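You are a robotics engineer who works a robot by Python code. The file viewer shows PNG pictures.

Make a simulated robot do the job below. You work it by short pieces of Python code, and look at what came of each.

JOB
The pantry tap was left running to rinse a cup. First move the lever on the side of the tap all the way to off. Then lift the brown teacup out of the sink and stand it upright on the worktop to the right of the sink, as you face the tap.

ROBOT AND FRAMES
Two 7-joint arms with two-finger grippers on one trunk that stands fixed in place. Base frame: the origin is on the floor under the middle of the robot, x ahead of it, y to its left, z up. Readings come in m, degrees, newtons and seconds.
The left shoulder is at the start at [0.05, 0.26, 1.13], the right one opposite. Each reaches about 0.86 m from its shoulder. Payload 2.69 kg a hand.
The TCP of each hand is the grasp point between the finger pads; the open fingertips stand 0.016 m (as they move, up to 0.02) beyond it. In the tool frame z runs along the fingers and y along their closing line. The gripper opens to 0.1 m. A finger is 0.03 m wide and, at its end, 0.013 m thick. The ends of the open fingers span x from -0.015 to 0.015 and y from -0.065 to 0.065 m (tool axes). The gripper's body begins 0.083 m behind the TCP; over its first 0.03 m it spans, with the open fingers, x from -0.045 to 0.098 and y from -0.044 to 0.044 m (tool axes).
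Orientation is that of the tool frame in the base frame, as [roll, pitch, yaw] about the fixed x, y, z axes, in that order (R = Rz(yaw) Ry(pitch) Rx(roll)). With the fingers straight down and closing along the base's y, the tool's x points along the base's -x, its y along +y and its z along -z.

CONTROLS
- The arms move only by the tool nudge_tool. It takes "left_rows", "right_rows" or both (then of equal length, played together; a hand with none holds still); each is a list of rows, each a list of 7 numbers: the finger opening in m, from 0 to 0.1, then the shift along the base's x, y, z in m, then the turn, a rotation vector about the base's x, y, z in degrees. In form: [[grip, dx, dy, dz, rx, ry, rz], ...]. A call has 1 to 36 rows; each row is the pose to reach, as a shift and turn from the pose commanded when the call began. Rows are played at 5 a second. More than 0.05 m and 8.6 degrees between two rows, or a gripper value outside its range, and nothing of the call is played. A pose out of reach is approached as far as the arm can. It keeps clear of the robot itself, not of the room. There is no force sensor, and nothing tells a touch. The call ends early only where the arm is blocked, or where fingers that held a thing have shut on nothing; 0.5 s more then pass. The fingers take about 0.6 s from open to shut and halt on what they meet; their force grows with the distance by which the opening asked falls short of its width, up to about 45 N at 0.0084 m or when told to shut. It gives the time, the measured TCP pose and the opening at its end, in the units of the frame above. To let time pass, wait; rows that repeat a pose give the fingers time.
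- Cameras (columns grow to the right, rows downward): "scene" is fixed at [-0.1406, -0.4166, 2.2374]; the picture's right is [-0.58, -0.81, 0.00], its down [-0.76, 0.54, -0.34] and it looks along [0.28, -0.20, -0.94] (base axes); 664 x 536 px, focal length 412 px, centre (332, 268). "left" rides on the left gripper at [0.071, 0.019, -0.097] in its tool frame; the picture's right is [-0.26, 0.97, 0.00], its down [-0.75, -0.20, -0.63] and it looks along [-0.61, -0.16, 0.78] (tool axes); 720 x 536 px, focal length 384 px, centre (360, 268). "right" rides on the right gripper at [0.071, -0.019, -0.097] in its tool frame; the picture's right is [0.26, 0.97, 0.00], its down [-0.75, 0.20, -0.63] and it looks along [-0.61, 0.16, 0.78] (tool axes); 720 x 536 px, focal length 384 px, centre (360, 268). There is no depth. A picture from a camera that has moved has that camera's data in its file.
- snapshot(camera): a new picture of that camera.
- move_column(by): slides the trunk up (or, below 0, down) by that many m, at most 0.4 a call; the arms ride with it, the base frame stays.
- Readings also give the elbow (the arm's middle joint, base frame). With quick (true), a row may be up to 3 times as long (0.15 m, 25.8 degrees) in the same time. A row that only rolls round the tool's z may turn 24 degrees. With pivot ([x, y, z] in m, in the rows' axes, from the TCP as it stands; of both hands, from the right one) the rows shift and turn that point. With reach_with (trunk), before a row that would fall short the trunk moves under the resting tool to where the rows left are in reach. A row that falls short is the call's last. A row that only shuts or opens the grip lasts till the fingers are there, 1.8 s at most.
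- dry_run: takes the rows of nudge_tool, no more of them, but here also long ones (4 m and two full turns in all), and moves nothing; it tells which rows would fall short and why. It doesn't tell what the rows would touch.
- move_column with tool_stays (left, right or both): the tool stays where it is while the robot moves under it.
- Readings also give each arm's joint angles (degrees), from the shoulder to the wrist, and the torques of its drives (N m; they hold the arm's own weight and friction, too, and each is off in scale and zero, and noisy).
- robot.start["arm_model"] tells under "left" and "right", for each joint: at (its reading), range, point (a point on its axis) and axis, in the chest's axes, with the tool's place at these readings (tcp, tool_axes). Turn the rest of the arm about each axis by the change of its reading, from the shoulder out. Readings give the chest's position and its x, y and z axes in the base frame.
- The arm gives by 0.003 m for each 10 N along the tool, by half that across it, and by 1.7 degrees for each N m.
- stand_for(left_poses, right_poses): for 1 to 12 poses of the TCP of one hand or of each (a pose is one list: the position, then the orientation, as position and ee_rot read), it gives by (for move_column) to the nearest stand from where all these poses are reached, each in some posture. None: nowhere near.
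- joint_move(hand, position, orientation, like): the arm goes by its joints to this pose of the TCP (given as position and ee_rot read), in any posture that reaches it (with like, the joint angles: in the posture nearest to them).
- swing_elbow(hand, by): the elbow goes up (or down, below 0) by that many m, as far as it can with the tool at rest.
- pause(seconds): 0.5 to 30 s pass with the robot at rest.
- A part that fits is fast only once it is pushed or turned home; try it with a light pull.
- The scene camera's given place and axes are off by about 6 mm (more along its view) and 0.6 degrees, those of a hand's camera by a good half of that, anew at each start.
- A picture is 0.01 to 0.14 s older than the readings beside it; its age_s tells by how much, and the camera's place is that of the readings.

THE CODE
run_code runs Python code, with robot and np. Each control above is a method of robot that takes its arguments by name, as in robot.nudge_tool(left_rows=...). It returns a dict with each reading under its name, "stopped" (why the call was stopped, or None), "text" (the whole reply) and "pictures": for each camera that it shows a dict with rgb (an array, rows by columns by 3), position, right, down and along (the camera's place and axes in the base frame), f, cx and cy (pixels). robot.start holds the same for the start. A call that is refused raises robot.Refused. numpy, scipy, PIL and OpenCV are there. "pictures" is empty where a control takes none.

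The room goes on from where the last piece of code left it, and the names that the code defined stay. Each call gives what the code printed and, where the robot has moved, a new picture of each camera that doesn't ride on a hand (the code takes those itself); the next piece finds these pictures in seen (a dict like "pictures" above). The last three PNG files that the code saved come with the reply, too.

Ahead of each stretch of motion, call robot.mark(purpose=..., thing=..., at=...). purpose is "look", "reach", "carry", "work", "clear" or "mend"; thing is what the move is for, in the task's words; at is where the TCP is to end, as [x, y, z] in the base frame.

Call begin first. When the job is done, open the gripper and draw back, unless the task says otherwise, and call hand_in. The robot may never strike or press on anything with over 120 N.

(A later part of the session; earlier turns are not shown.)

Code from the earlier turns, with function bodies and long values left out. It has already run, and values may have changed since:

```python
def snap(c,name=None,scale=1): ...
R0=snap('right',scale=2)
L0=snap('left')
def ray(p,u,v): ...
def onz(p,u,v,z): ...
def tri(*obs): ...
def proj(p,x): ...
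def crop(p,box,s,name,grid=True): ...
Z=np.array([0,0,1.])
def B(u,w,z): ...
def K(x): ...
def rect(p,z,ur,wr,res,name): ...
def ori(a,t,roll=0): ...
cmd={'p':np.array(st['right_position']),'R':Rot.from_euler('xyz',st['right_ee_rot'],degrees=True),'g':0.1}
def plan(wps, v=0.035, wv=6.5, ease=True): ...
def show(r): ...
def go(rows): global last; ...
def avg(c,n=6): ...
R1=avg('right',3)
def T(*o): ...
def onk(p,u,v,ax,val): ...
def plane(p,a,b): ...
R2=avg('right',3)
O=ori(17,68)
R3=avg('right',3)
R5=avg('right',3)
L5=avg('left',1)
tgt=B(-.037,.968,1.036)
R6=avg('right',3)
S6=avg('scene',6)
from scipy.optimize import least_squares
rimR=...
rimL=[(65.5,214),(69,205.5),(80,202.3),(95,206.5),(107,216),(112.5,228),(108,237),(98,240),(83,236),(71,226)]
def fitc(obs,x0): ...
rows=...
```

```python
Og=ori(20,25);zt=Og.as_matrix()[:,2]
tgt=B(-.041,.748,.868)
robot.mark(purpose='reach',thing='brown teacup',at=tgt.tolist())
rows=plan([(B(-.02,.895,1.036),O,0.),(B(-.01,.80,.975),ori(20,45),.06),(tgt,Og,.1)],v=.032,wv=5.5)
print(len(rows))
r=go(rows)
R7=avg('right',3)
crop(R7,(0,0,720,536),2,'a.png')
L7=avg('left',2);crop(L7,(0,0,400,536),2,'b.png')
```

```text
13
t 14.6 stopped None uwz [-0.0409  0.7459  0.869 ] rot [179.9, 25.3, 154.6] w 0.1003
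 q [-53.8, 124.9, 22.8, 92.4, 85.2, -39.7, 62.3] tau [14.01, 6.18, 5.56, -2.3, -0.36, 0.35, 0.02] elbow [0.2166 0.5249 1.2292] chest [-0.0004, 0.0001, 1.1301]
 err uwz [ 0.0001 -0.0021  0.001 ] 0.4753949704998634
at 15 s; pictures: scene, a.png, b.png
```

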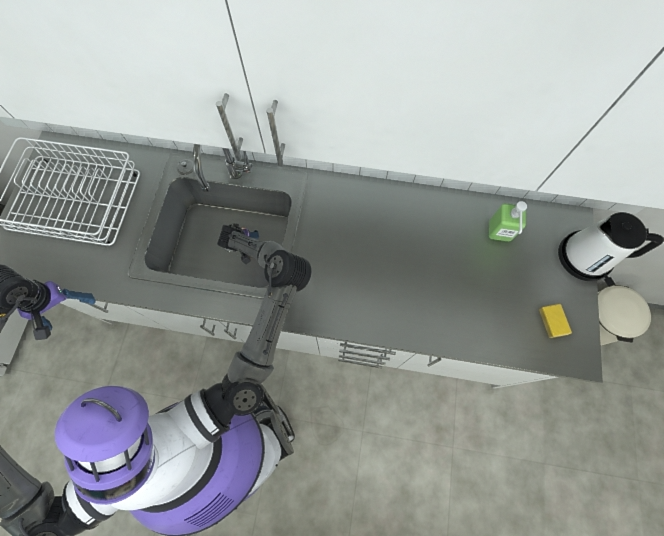

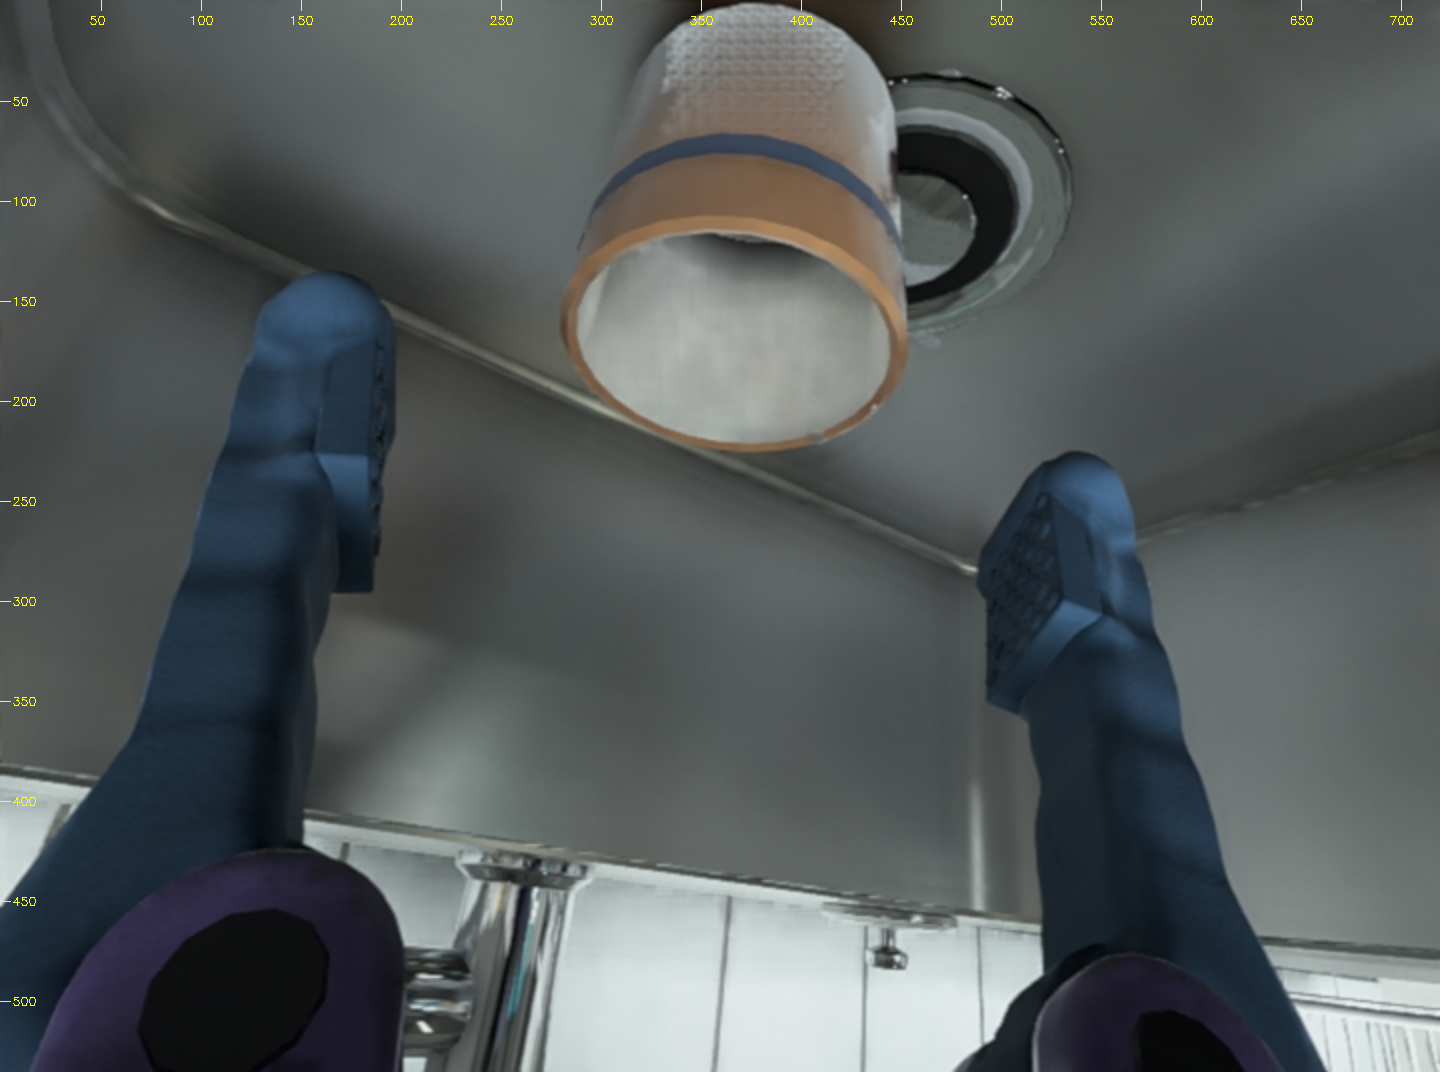

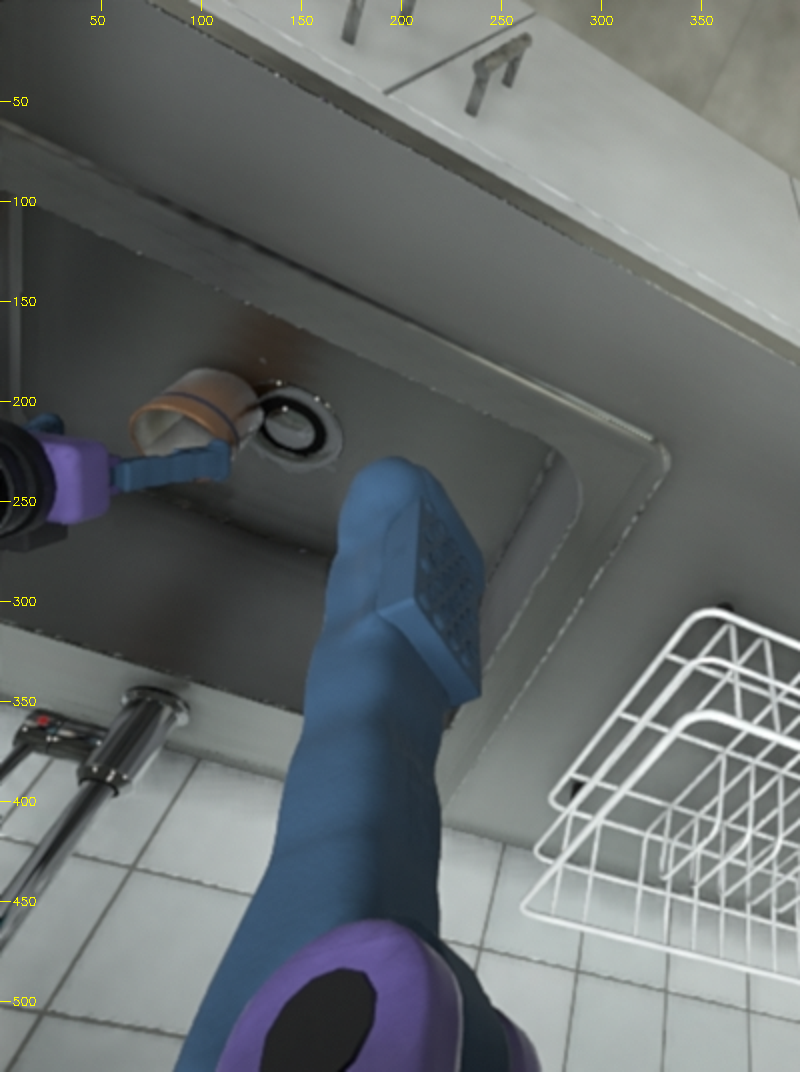

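```python
rim7=[(283.5,161),(291,138),(315,120),(355,111),(395,117),(428,136),(448,170),(440,197),(410,217),(372,222.5),(330,215),(298,193)]
print(fitc([(R0,rimR),(R7,rim7)],[-.05,.77,.81,.035]))
print(fitc([(R0,rimR),(R7,rim7),(L0,rimL)],[-.05,.77,.81,.035]))
for z in (.81,.815,.82,.825):
    P=np.array([K(onz(R7,u,v,z))[:2] for u,v in rim7])
    s=least_squares(lambda x:np.linalg.norm(P-x[:2],axis=1)-x[2],[-.05,.77,.035]);print(z,s.x)
dr7=[(460,62),(487,70),(503,90),(506,110),(497,130),(475,146),(455,151)]
dr0=[(280,182.5),(290,187.5),(295.5,198),(292,208),(280,213.5),(272,211.5)]
print('drain',fitc([(R0,dr0),(R7,dr7)],[-.1,.77,.73,.025]))
print('knob',T((R1,636,166),(R2,662,146),(R7,443,479)))
```

```text
(array([-0.0511,  0.7696,  0.8157,  0.0352]), np.float64(0.0022088265830118303))
(array([-0.0514,  0.7704,  0.8155,  0.0352]), np.float64(0.002659448981878379))
0.81 [-0.0558  0.7745  0.0374]
0.815 [-0.0529  0.7692  0.0358]
0.82 [-0.05    0.7639  0.0342]
0.825 [-0.0471  0.7586  0.0326]
drain (array([-0.1009,  0.7688,  0.7432,  0.0306]), np.float64(0.0034838064326650313))
knob (array([-0.2912,  0.9656,  0.9322]), [0.0002, 0.0018, 0.0019])
at 15 s; pictures: none, as the robot has not moved
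```

```python
g=B(-.051,.768,.788)
rows=plan([(g,Og,.1)],v=.022)
print(robot.dry_run(right_rows=plan([(g,Og,.1),(B(-.03,.755,.90),Og,.1),(B(.06,.735,1.01),Og,.1),(B(.30,.72,1.01),ori(0,25),.1),(B(.30,.72,.955),ori(0,25),.1)]))['text'])
robot.mark(purpose='reach',thing='brown teacup',at=g.tolist())
e=rows[-1]
rows+= [[.082]+e[1:],[.066]+e[1:],[.066]+e[1:]]
r=go(rows)
R8=avg('right',3)
crop(R8,(0,0,720,536),2,'a.png')
L8=avg('left',2);crop(L8,(0,130,200,280),5,'b.png')
```

```text
every row is in reach
t 17.2 stopped None uwz [-0.0508  0.7686  0.788 ] rot [180.0, 25.0, 154.9] w 0.0761
 q [-66.3, 137.7, 14.0, 80.9, 95.4, -22.1, 62.5] tau [15.65, 4.05, 3.34, -3.32, -0.17, 0.19, 0.0] elbow [0.1358 0.5399 1.2096] chest [0.0, -0.0004, 1.1301]
 err uwz [0.0002 0.0006 0.    ] 0.09999999999999289
at 17 s; pictures: scene, a.png, b.png
```

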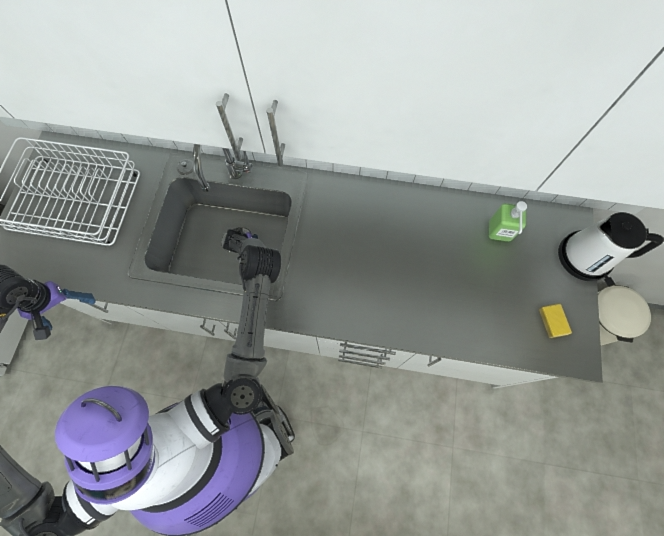

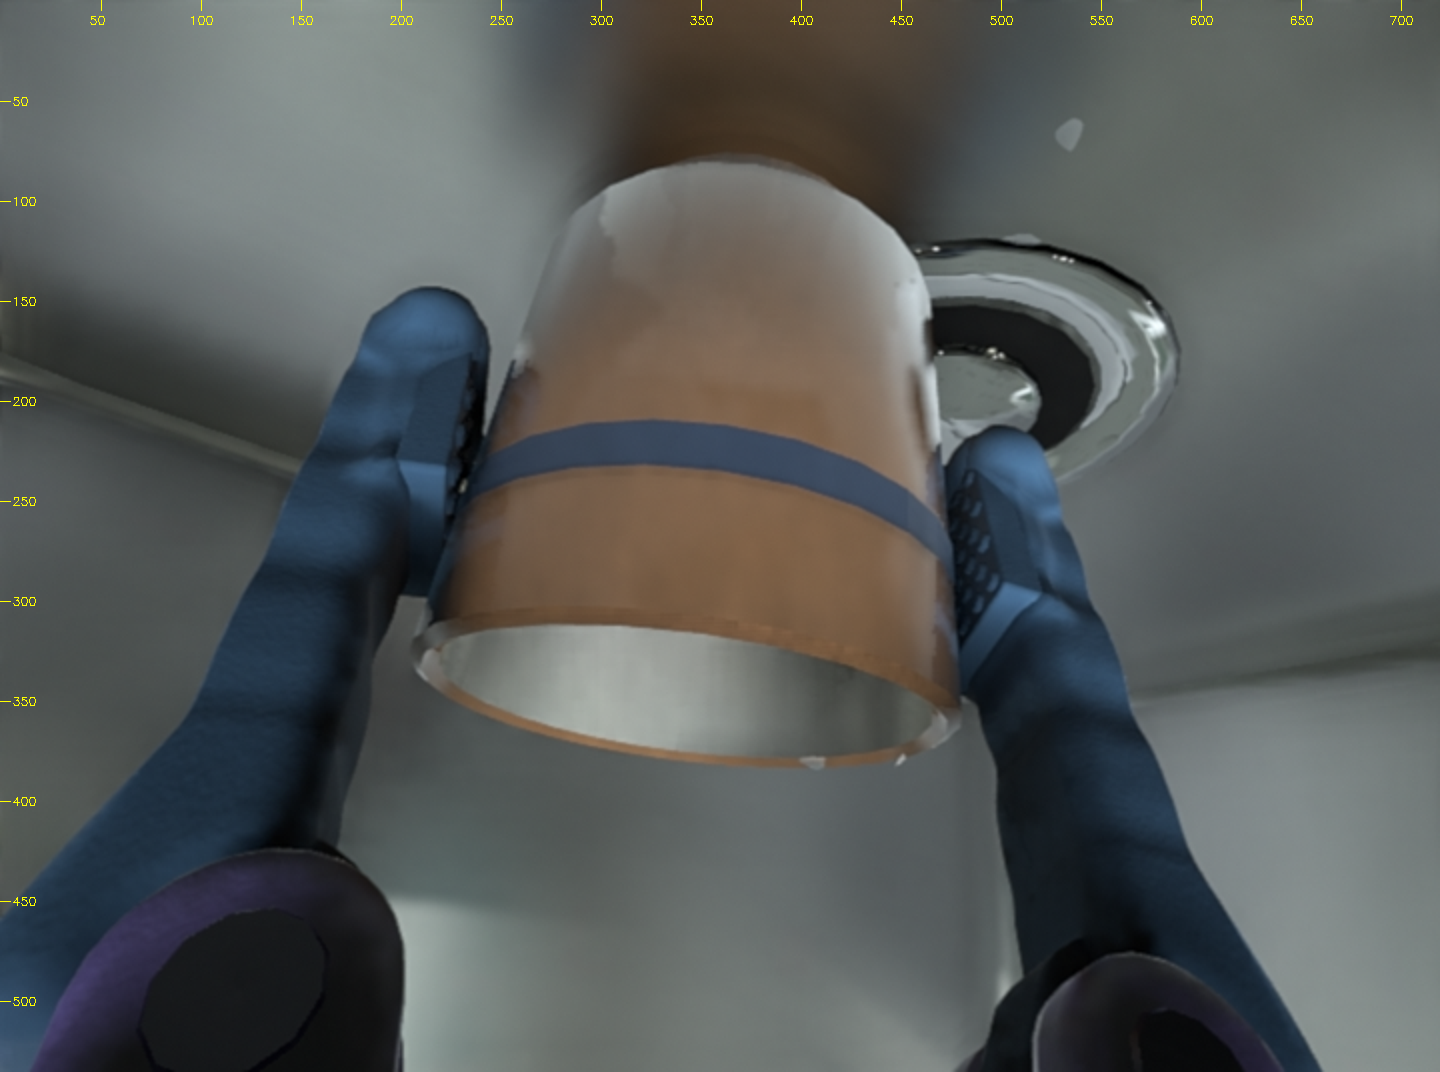

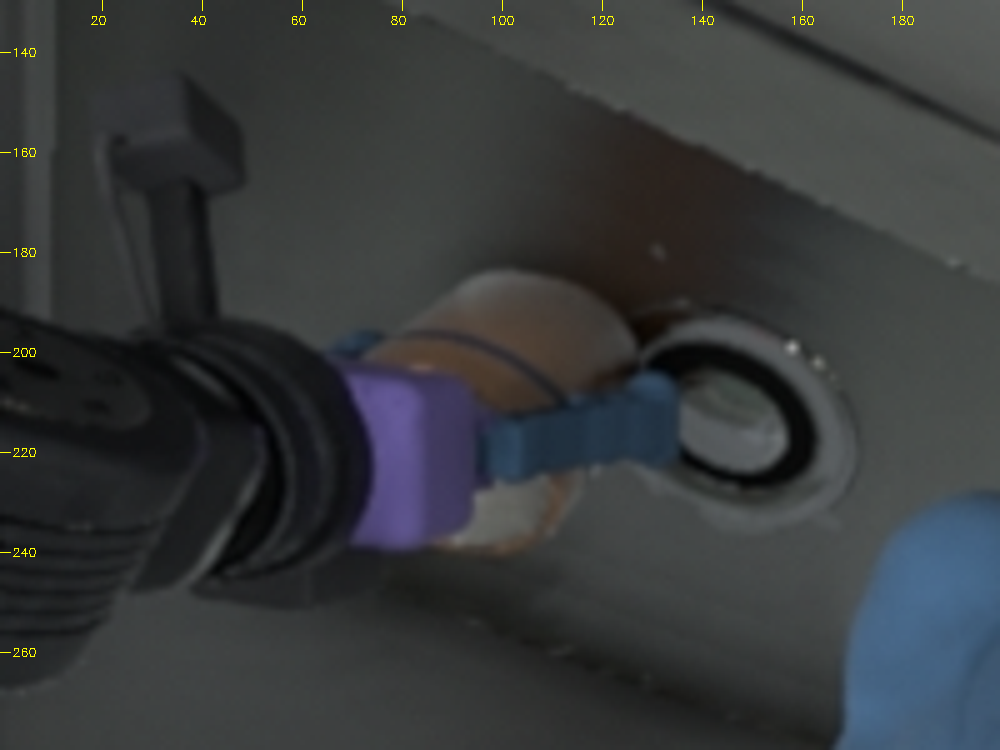

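```python
rim8=[(210,325),(225,315),(260,309),(300,307.5),(350,312),(400,323),(450,341),(473,358),(460,372),(410,380),(350,377),(290,367),(240,350)]
print(fitc([(R0,rimR),(R7,rim7),(R8,rim8)],[-.05,.77,.815,.035]))
out7=[(445,38),(470,36),(500,44),(525,64),(535,90),(528,118),(505,145),(470,163)]
out8=[(460,121),(500,119),(540,128),(575,150),(589,178),(580,205),(560,225),(532,240)]
out0=[(285,176),(297,185),(304.5,200),(300,213),(282,221.5),(270,218.5)]
print('drain outer',fitc([(R7,out7),(R8,out8)],[-.1,.77,.73,.045]),fitc([(R0,out0),(R7,out7),(R8,out8)],[-.1,.77,.73,.045]))
print('drop',T((R8,534,66),(L8,131,180)))
for z in (.73,.735,.74,.745):
    x=K(onz(R8,367,76,z));print(z,x,np.hypot(x[0]+.051,x[1]-.769))
# worktop height
print('wall foot',onk(R1,404,65,1,1.0436),onk(R1,296,10,1,1.0436),onk(R2,551,98,1,1.0436),onk(R3,634,62,1,1.0436))
print('tile top',onk(R3,282,339,1,1.0436))
crop(R1,(280,0,440,90),7,'a.png')
crop(R0,(440,200,640,340),6,'b.png')
```

```text
(array([-0.0492,  0.7662,  0.8202,  0.0343]), np.float64(0.002782140150895375))
drain outer (array([-0.1012,  0.7665,  0.7424,  0.0446]), np.float64(0.0005810221102323515)) (array([-0.1016,  0.7698,  0.7414,  0.0458]), np.float64(0.006017399647716075))
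drop (array([-0.0719,  0.7158,  0.7387]), [0.0025, 0.0025])
0.73 [-0.0366  0.7522  0.73  ] 0.02212279927910435
0.735 [-0.0349  0.7488  0.735 ] 0.025801820806868537
0.74 [-0.0332  0.7454  0.74  ] 0.029503938455089557
0.745 [-0.0316  0.7421  0.745 ] 0.03322143179002698
wall foot [-0.0482  1.0436  0.907 ] [0.0523 1.0436 0.9096] [-0.2479  1.0436  0.9071] [-0.2514  1.0436  0.906 ]
tile top [-0.0477  1.0436  1.1255]
at 17 s; pictures: a.png, b.png
```

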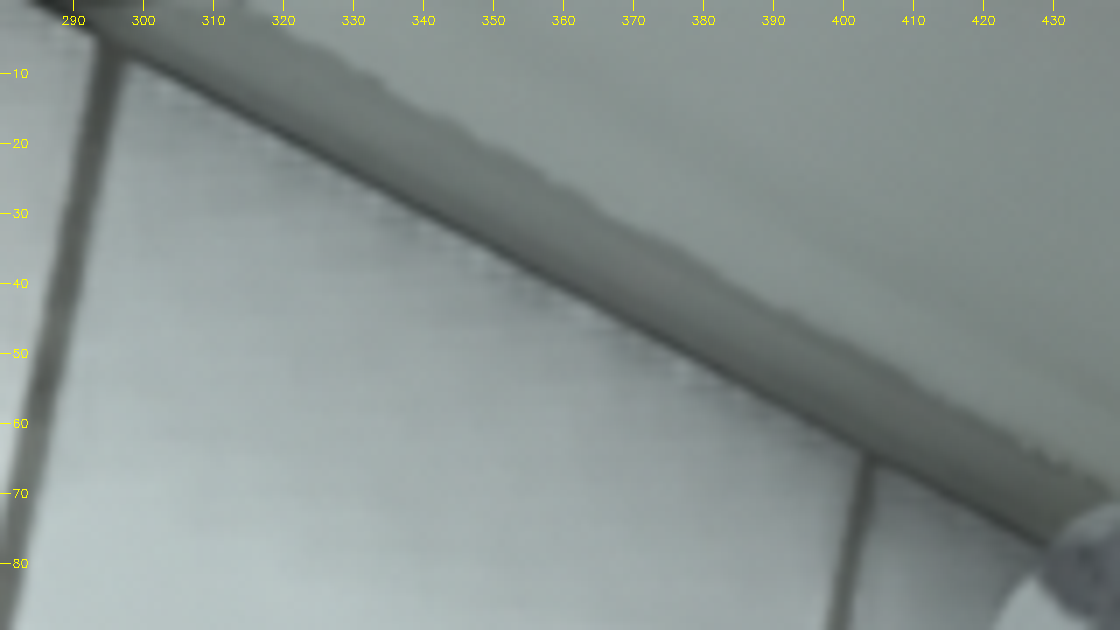

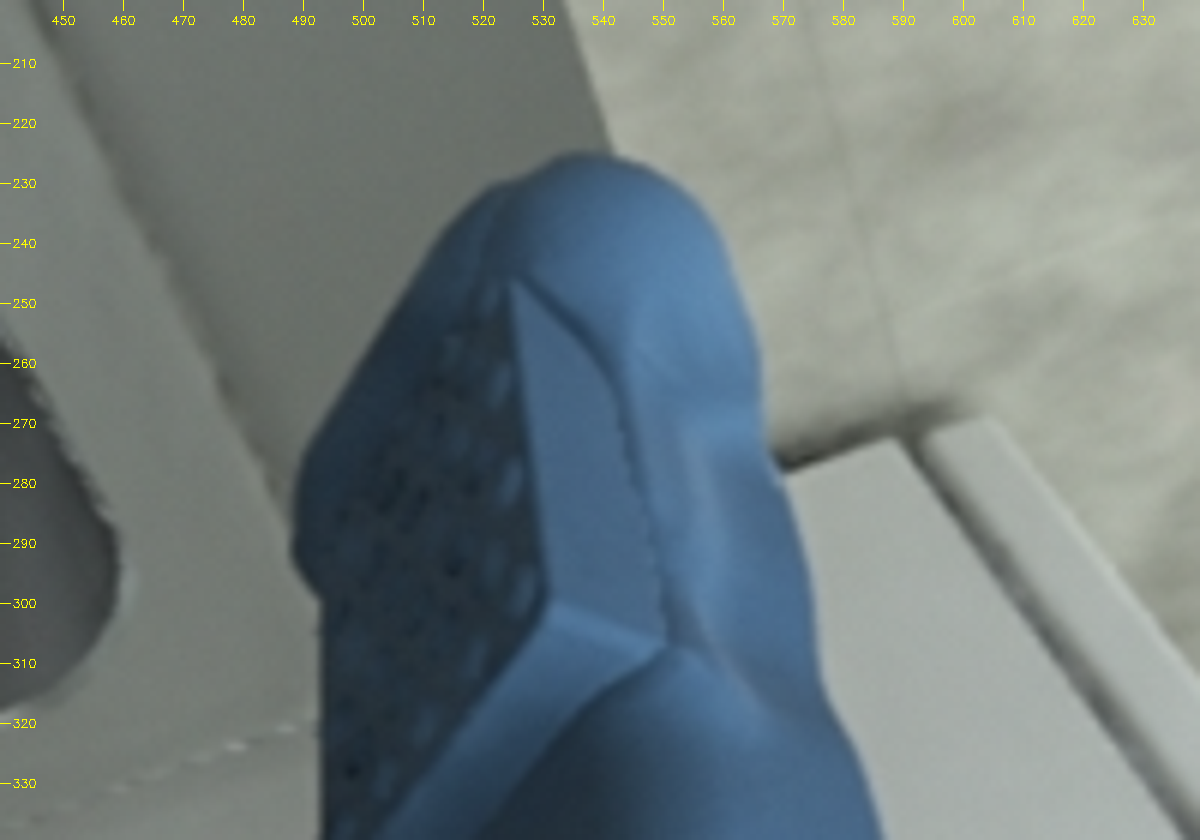

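```python
G=.066
place=B(.30,.73,.953)
rows=plan([(B(-.04,.764,.89),Og,G),(B(.02,.755,.99),Og,G),(B(.14,.745,1.015),Og,G),(B(.27,.732,1.003),Og,G),(B(.30,.73,.972),Og,G)],v=.03)
print(len(rows),np.round(np.linalg.norm(np.diff(np.array(rows)[:,1:4],axis=0),axis=1),3))
t=robot.dry_run(right_rows=rows)['text'];print(t)
if 'every row' in t:
    robot.mark(purpose='carry',thing='brown teacup',at=place.tolist())
    r=go(rows)
    R9=avg('right',3)
    crop(R9,(0,0,720,536),2,'a.png')
```

```text
21 [0.021 0.027 0.026 0.026 0.029 0.03  0.028 0.023 0.023 0.027 0.029 0.029
 0.027 0.028 0.029 0.028 0.025 0.023 0.022 0.01 ]
every row is in reach
t 21.9 stopped None uwz [0.2992 0.7286 0.972 ] rot [179.8, 25.2, 154.9] w 0.0761
 q [36.7, 122.8, -62.5, 95.8, 115.4, -43.6, 0.1] tau [1.44, 14.28, 7.06, -2.93, -0.11, 0.72, 0.01] elbow [0.4122 0.3579 1.2672] chest [0.0, -0.0006, 1.1301]
 err uwz [-0.0008 -0.0014  0.    ] 0.2702442513343618
at 22 s; pictures: scene, a.png
```

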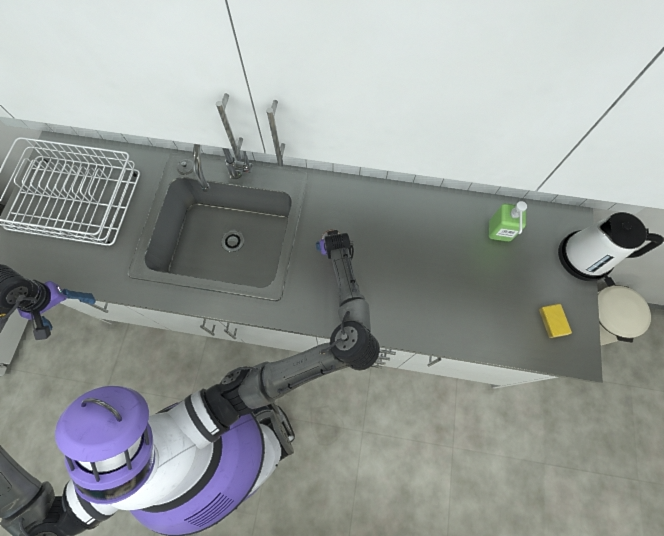

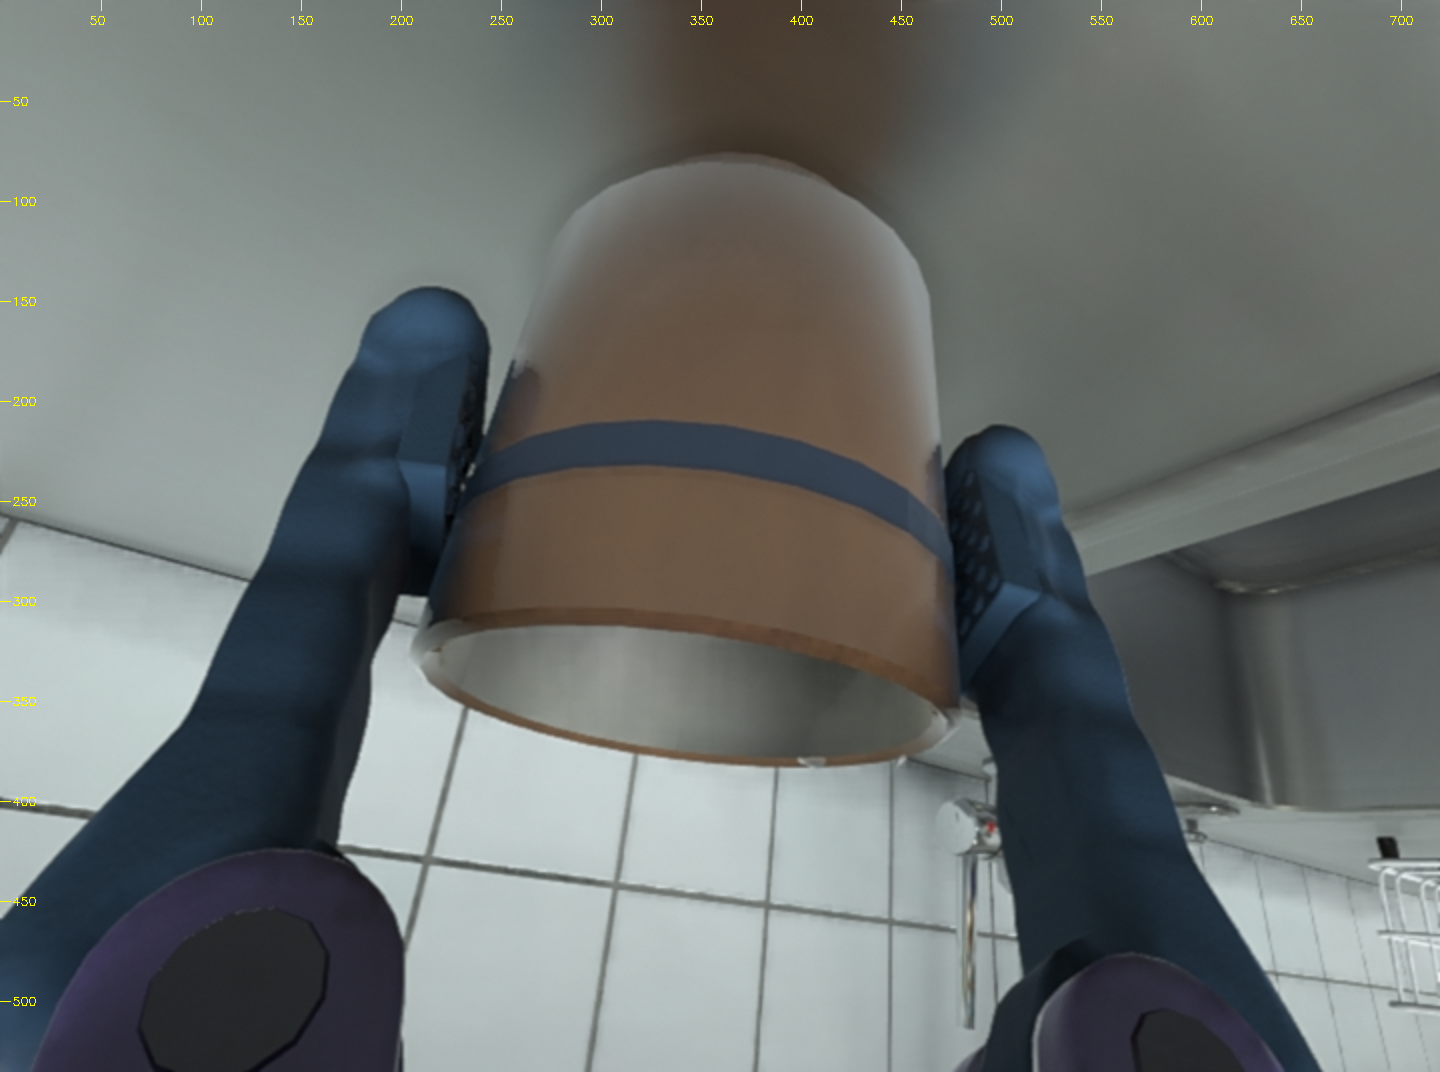

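```python
print(onk(R9,122,289,1,1.0436),onk(R9,8,259,1,1.0436),onk(R9,308,442,1,1.0436))
place=B(.30,.73,.951)
robot.mark(purpose='carry',thing='brown teacup',at=place.tolist())
rows=plan([(place,Og,G)],v=.007)
r=go(rows)
R10=avg('right',3)
crop(R10,(0,0,720,536),2,'a.png')
```

```text
[0.37   1.0436 0.9101] [0.4559 1.0436 0.9112] [0.1525 1.0436 1.0174]
t 23.2 stopped None uwz [0.2991 0.7283 0.9585] rot [-180.0, 25.3, 154.9] w 0.0761
 q [36.7, 121.8, -64.2, 95.9, 114.6, -41.5, 0.3] tau [-1.04, 8.42, 2.06, -0.78, -0.1, -0.35, -0.08] elbow [0.4143 0.3625 1.2613] chest [0.0003, 0.0012, 1.1287]
 err uwz [-0.0009 -0.0017  0.0075] 0.31622772989363573
at 23 s; pictures: scene, a.png
```

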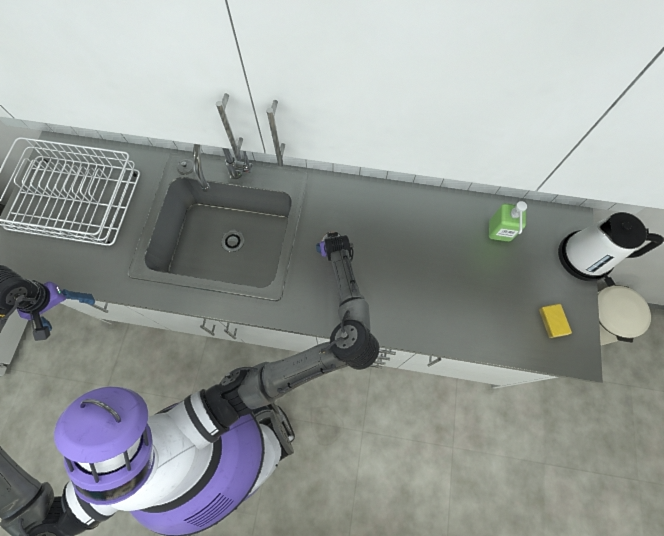

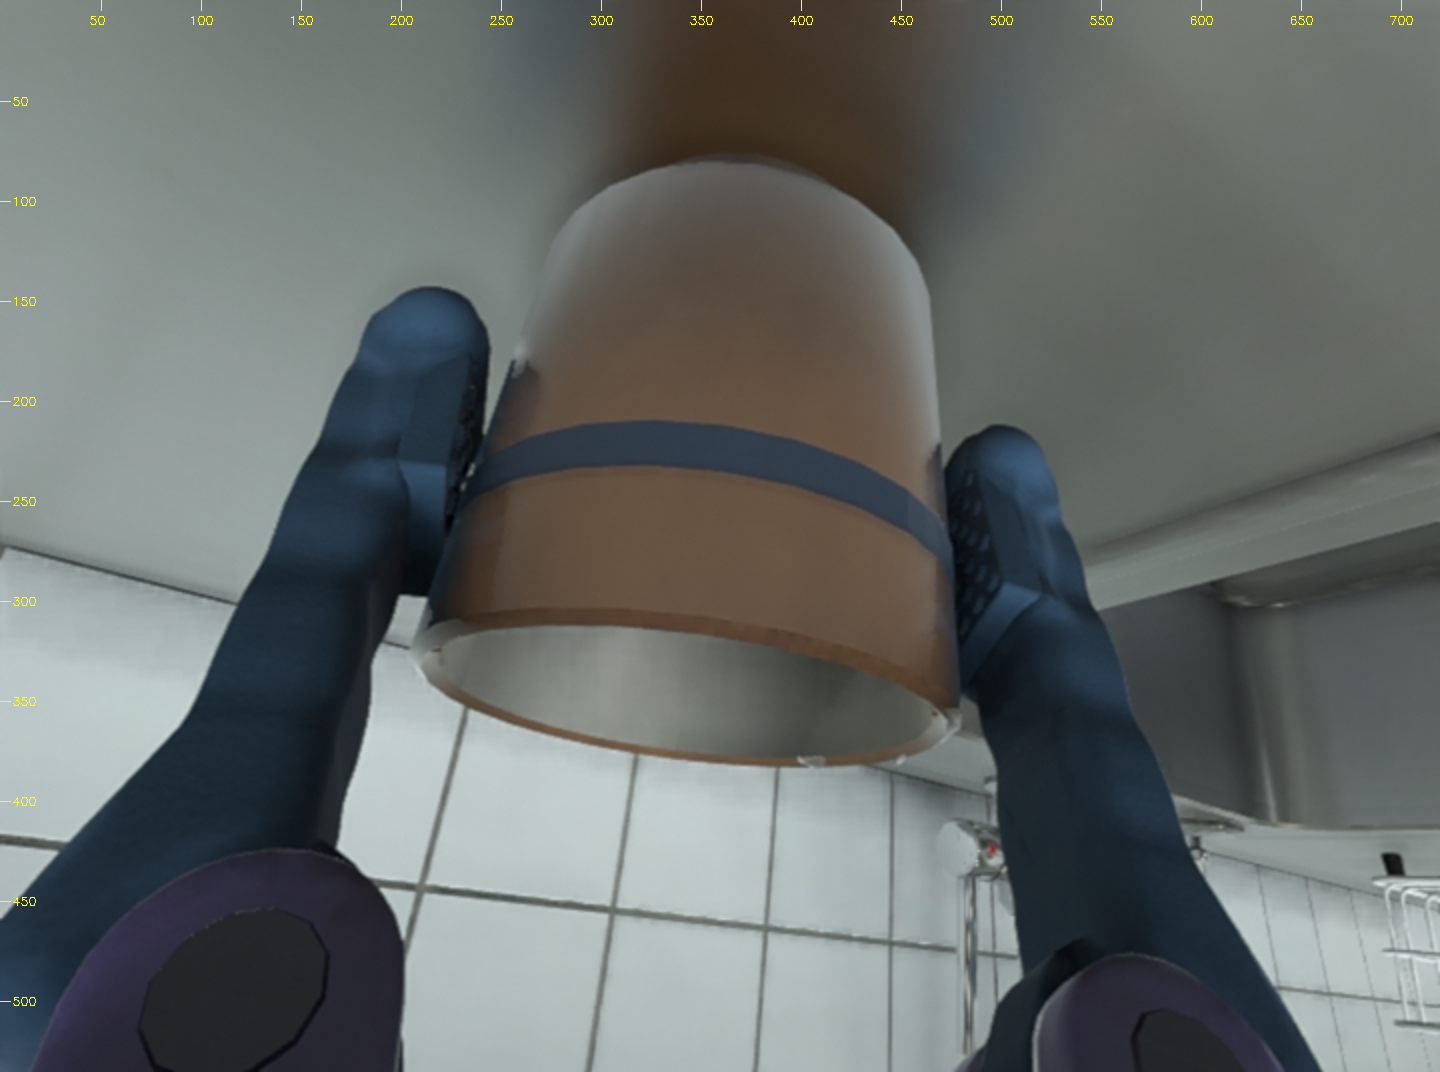

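```python
end=B(.34,.615,1.07)
robot.mark(purpose='clear',thing='brown teacup',at=end.tolist())
dz=.007
rows=[[G,0,0,dz,0,0,0],[.085,0,0,dz,0,0,0],[.1,0,0,dz,0,0,0]]
sv=dict(cmd);cmd['p']=cmd['p']+dz*Z;cmd['g']=.1
more=np.array(plan([(B(.312,.697,1.005),Og,.1),(end,Og,.1)],v=.028));cmd.update(sv)
more[:,3]+=dz
r=go(rows+more.tolist())
R11=avg('right',3)
crop(R11,(0,0,720,536),2,'a.png')
L11=avg('left',1);crop(L11,(0,140,300,536),2,'b.png')
```

```text
t 26.5 stopped None uwz [0.3406 0.6133 1.0705] rot [179.9, 25.3, 154.9] w 0.1002
 q [57.9, 143.1, -64.5, 110.7, 116.6, -60.3, -3.1] tau [-4.13, 6.79, 7.08, -3.16, 0.04, 0.42, 0.02] elbow [0.4456 0.2208 1.2704] chest [-0.0014, -0.0003, 1.1293]
 err uwz [ 0.0006 -0.0017  0.0005] 0.31859088520914514
at 26 s; pictures: scene, a.png, b.png
```

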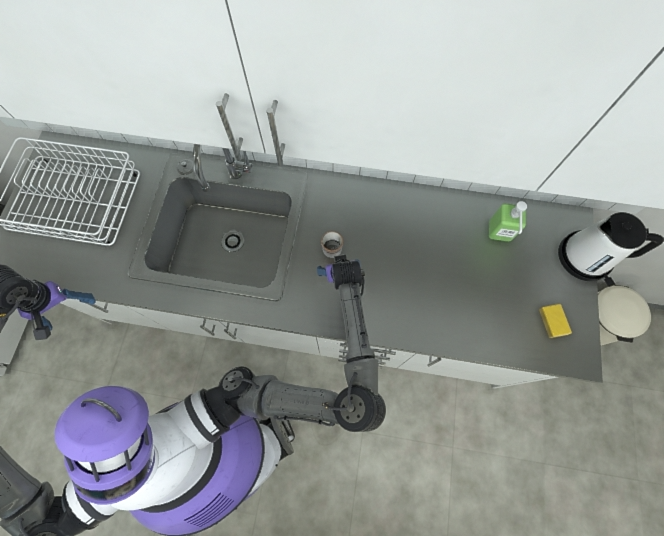

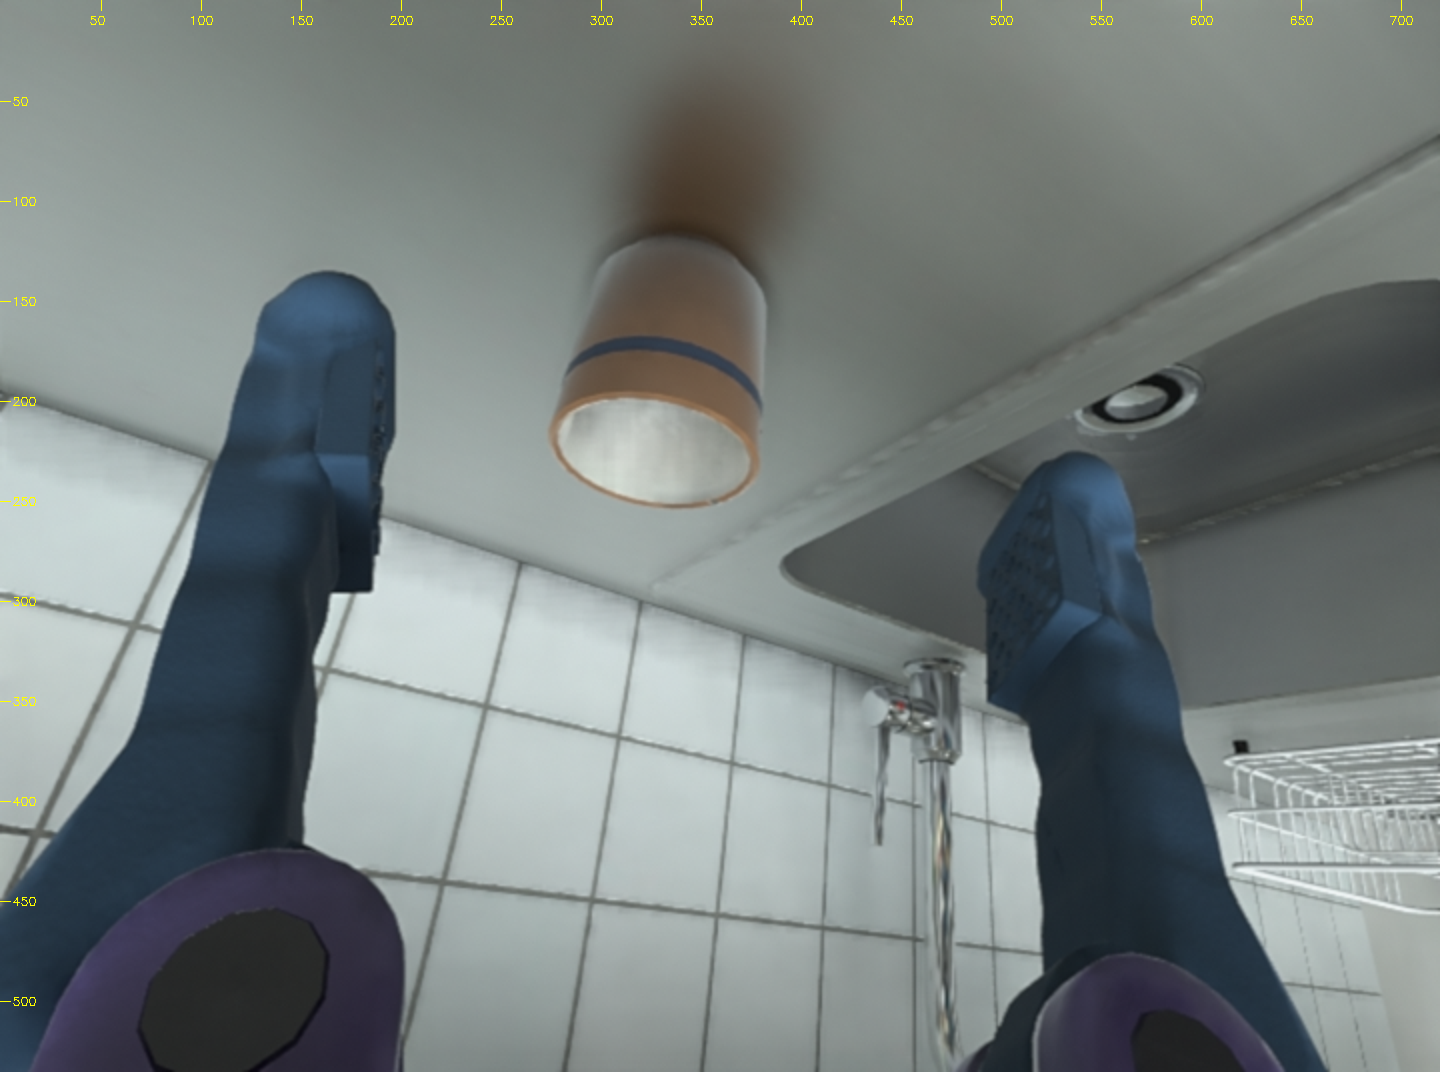

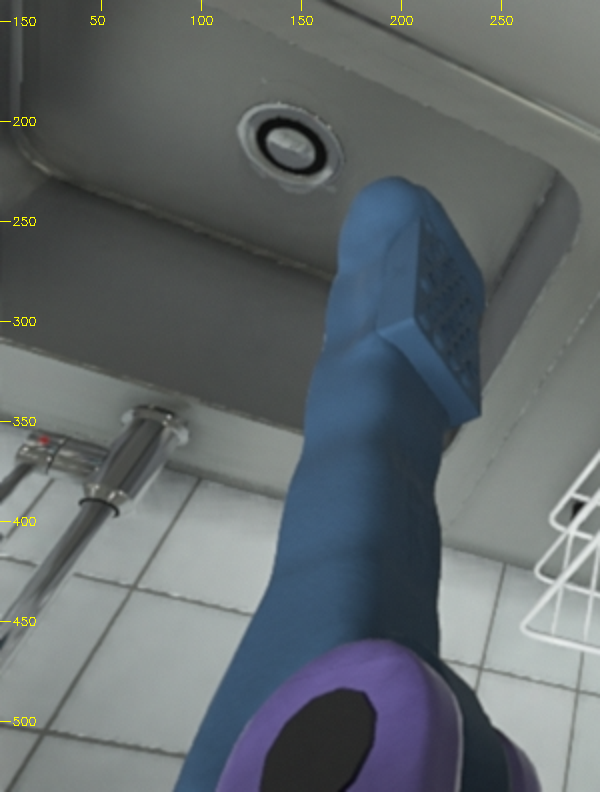

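Request:
hand_in()

```text
Handed in.
```

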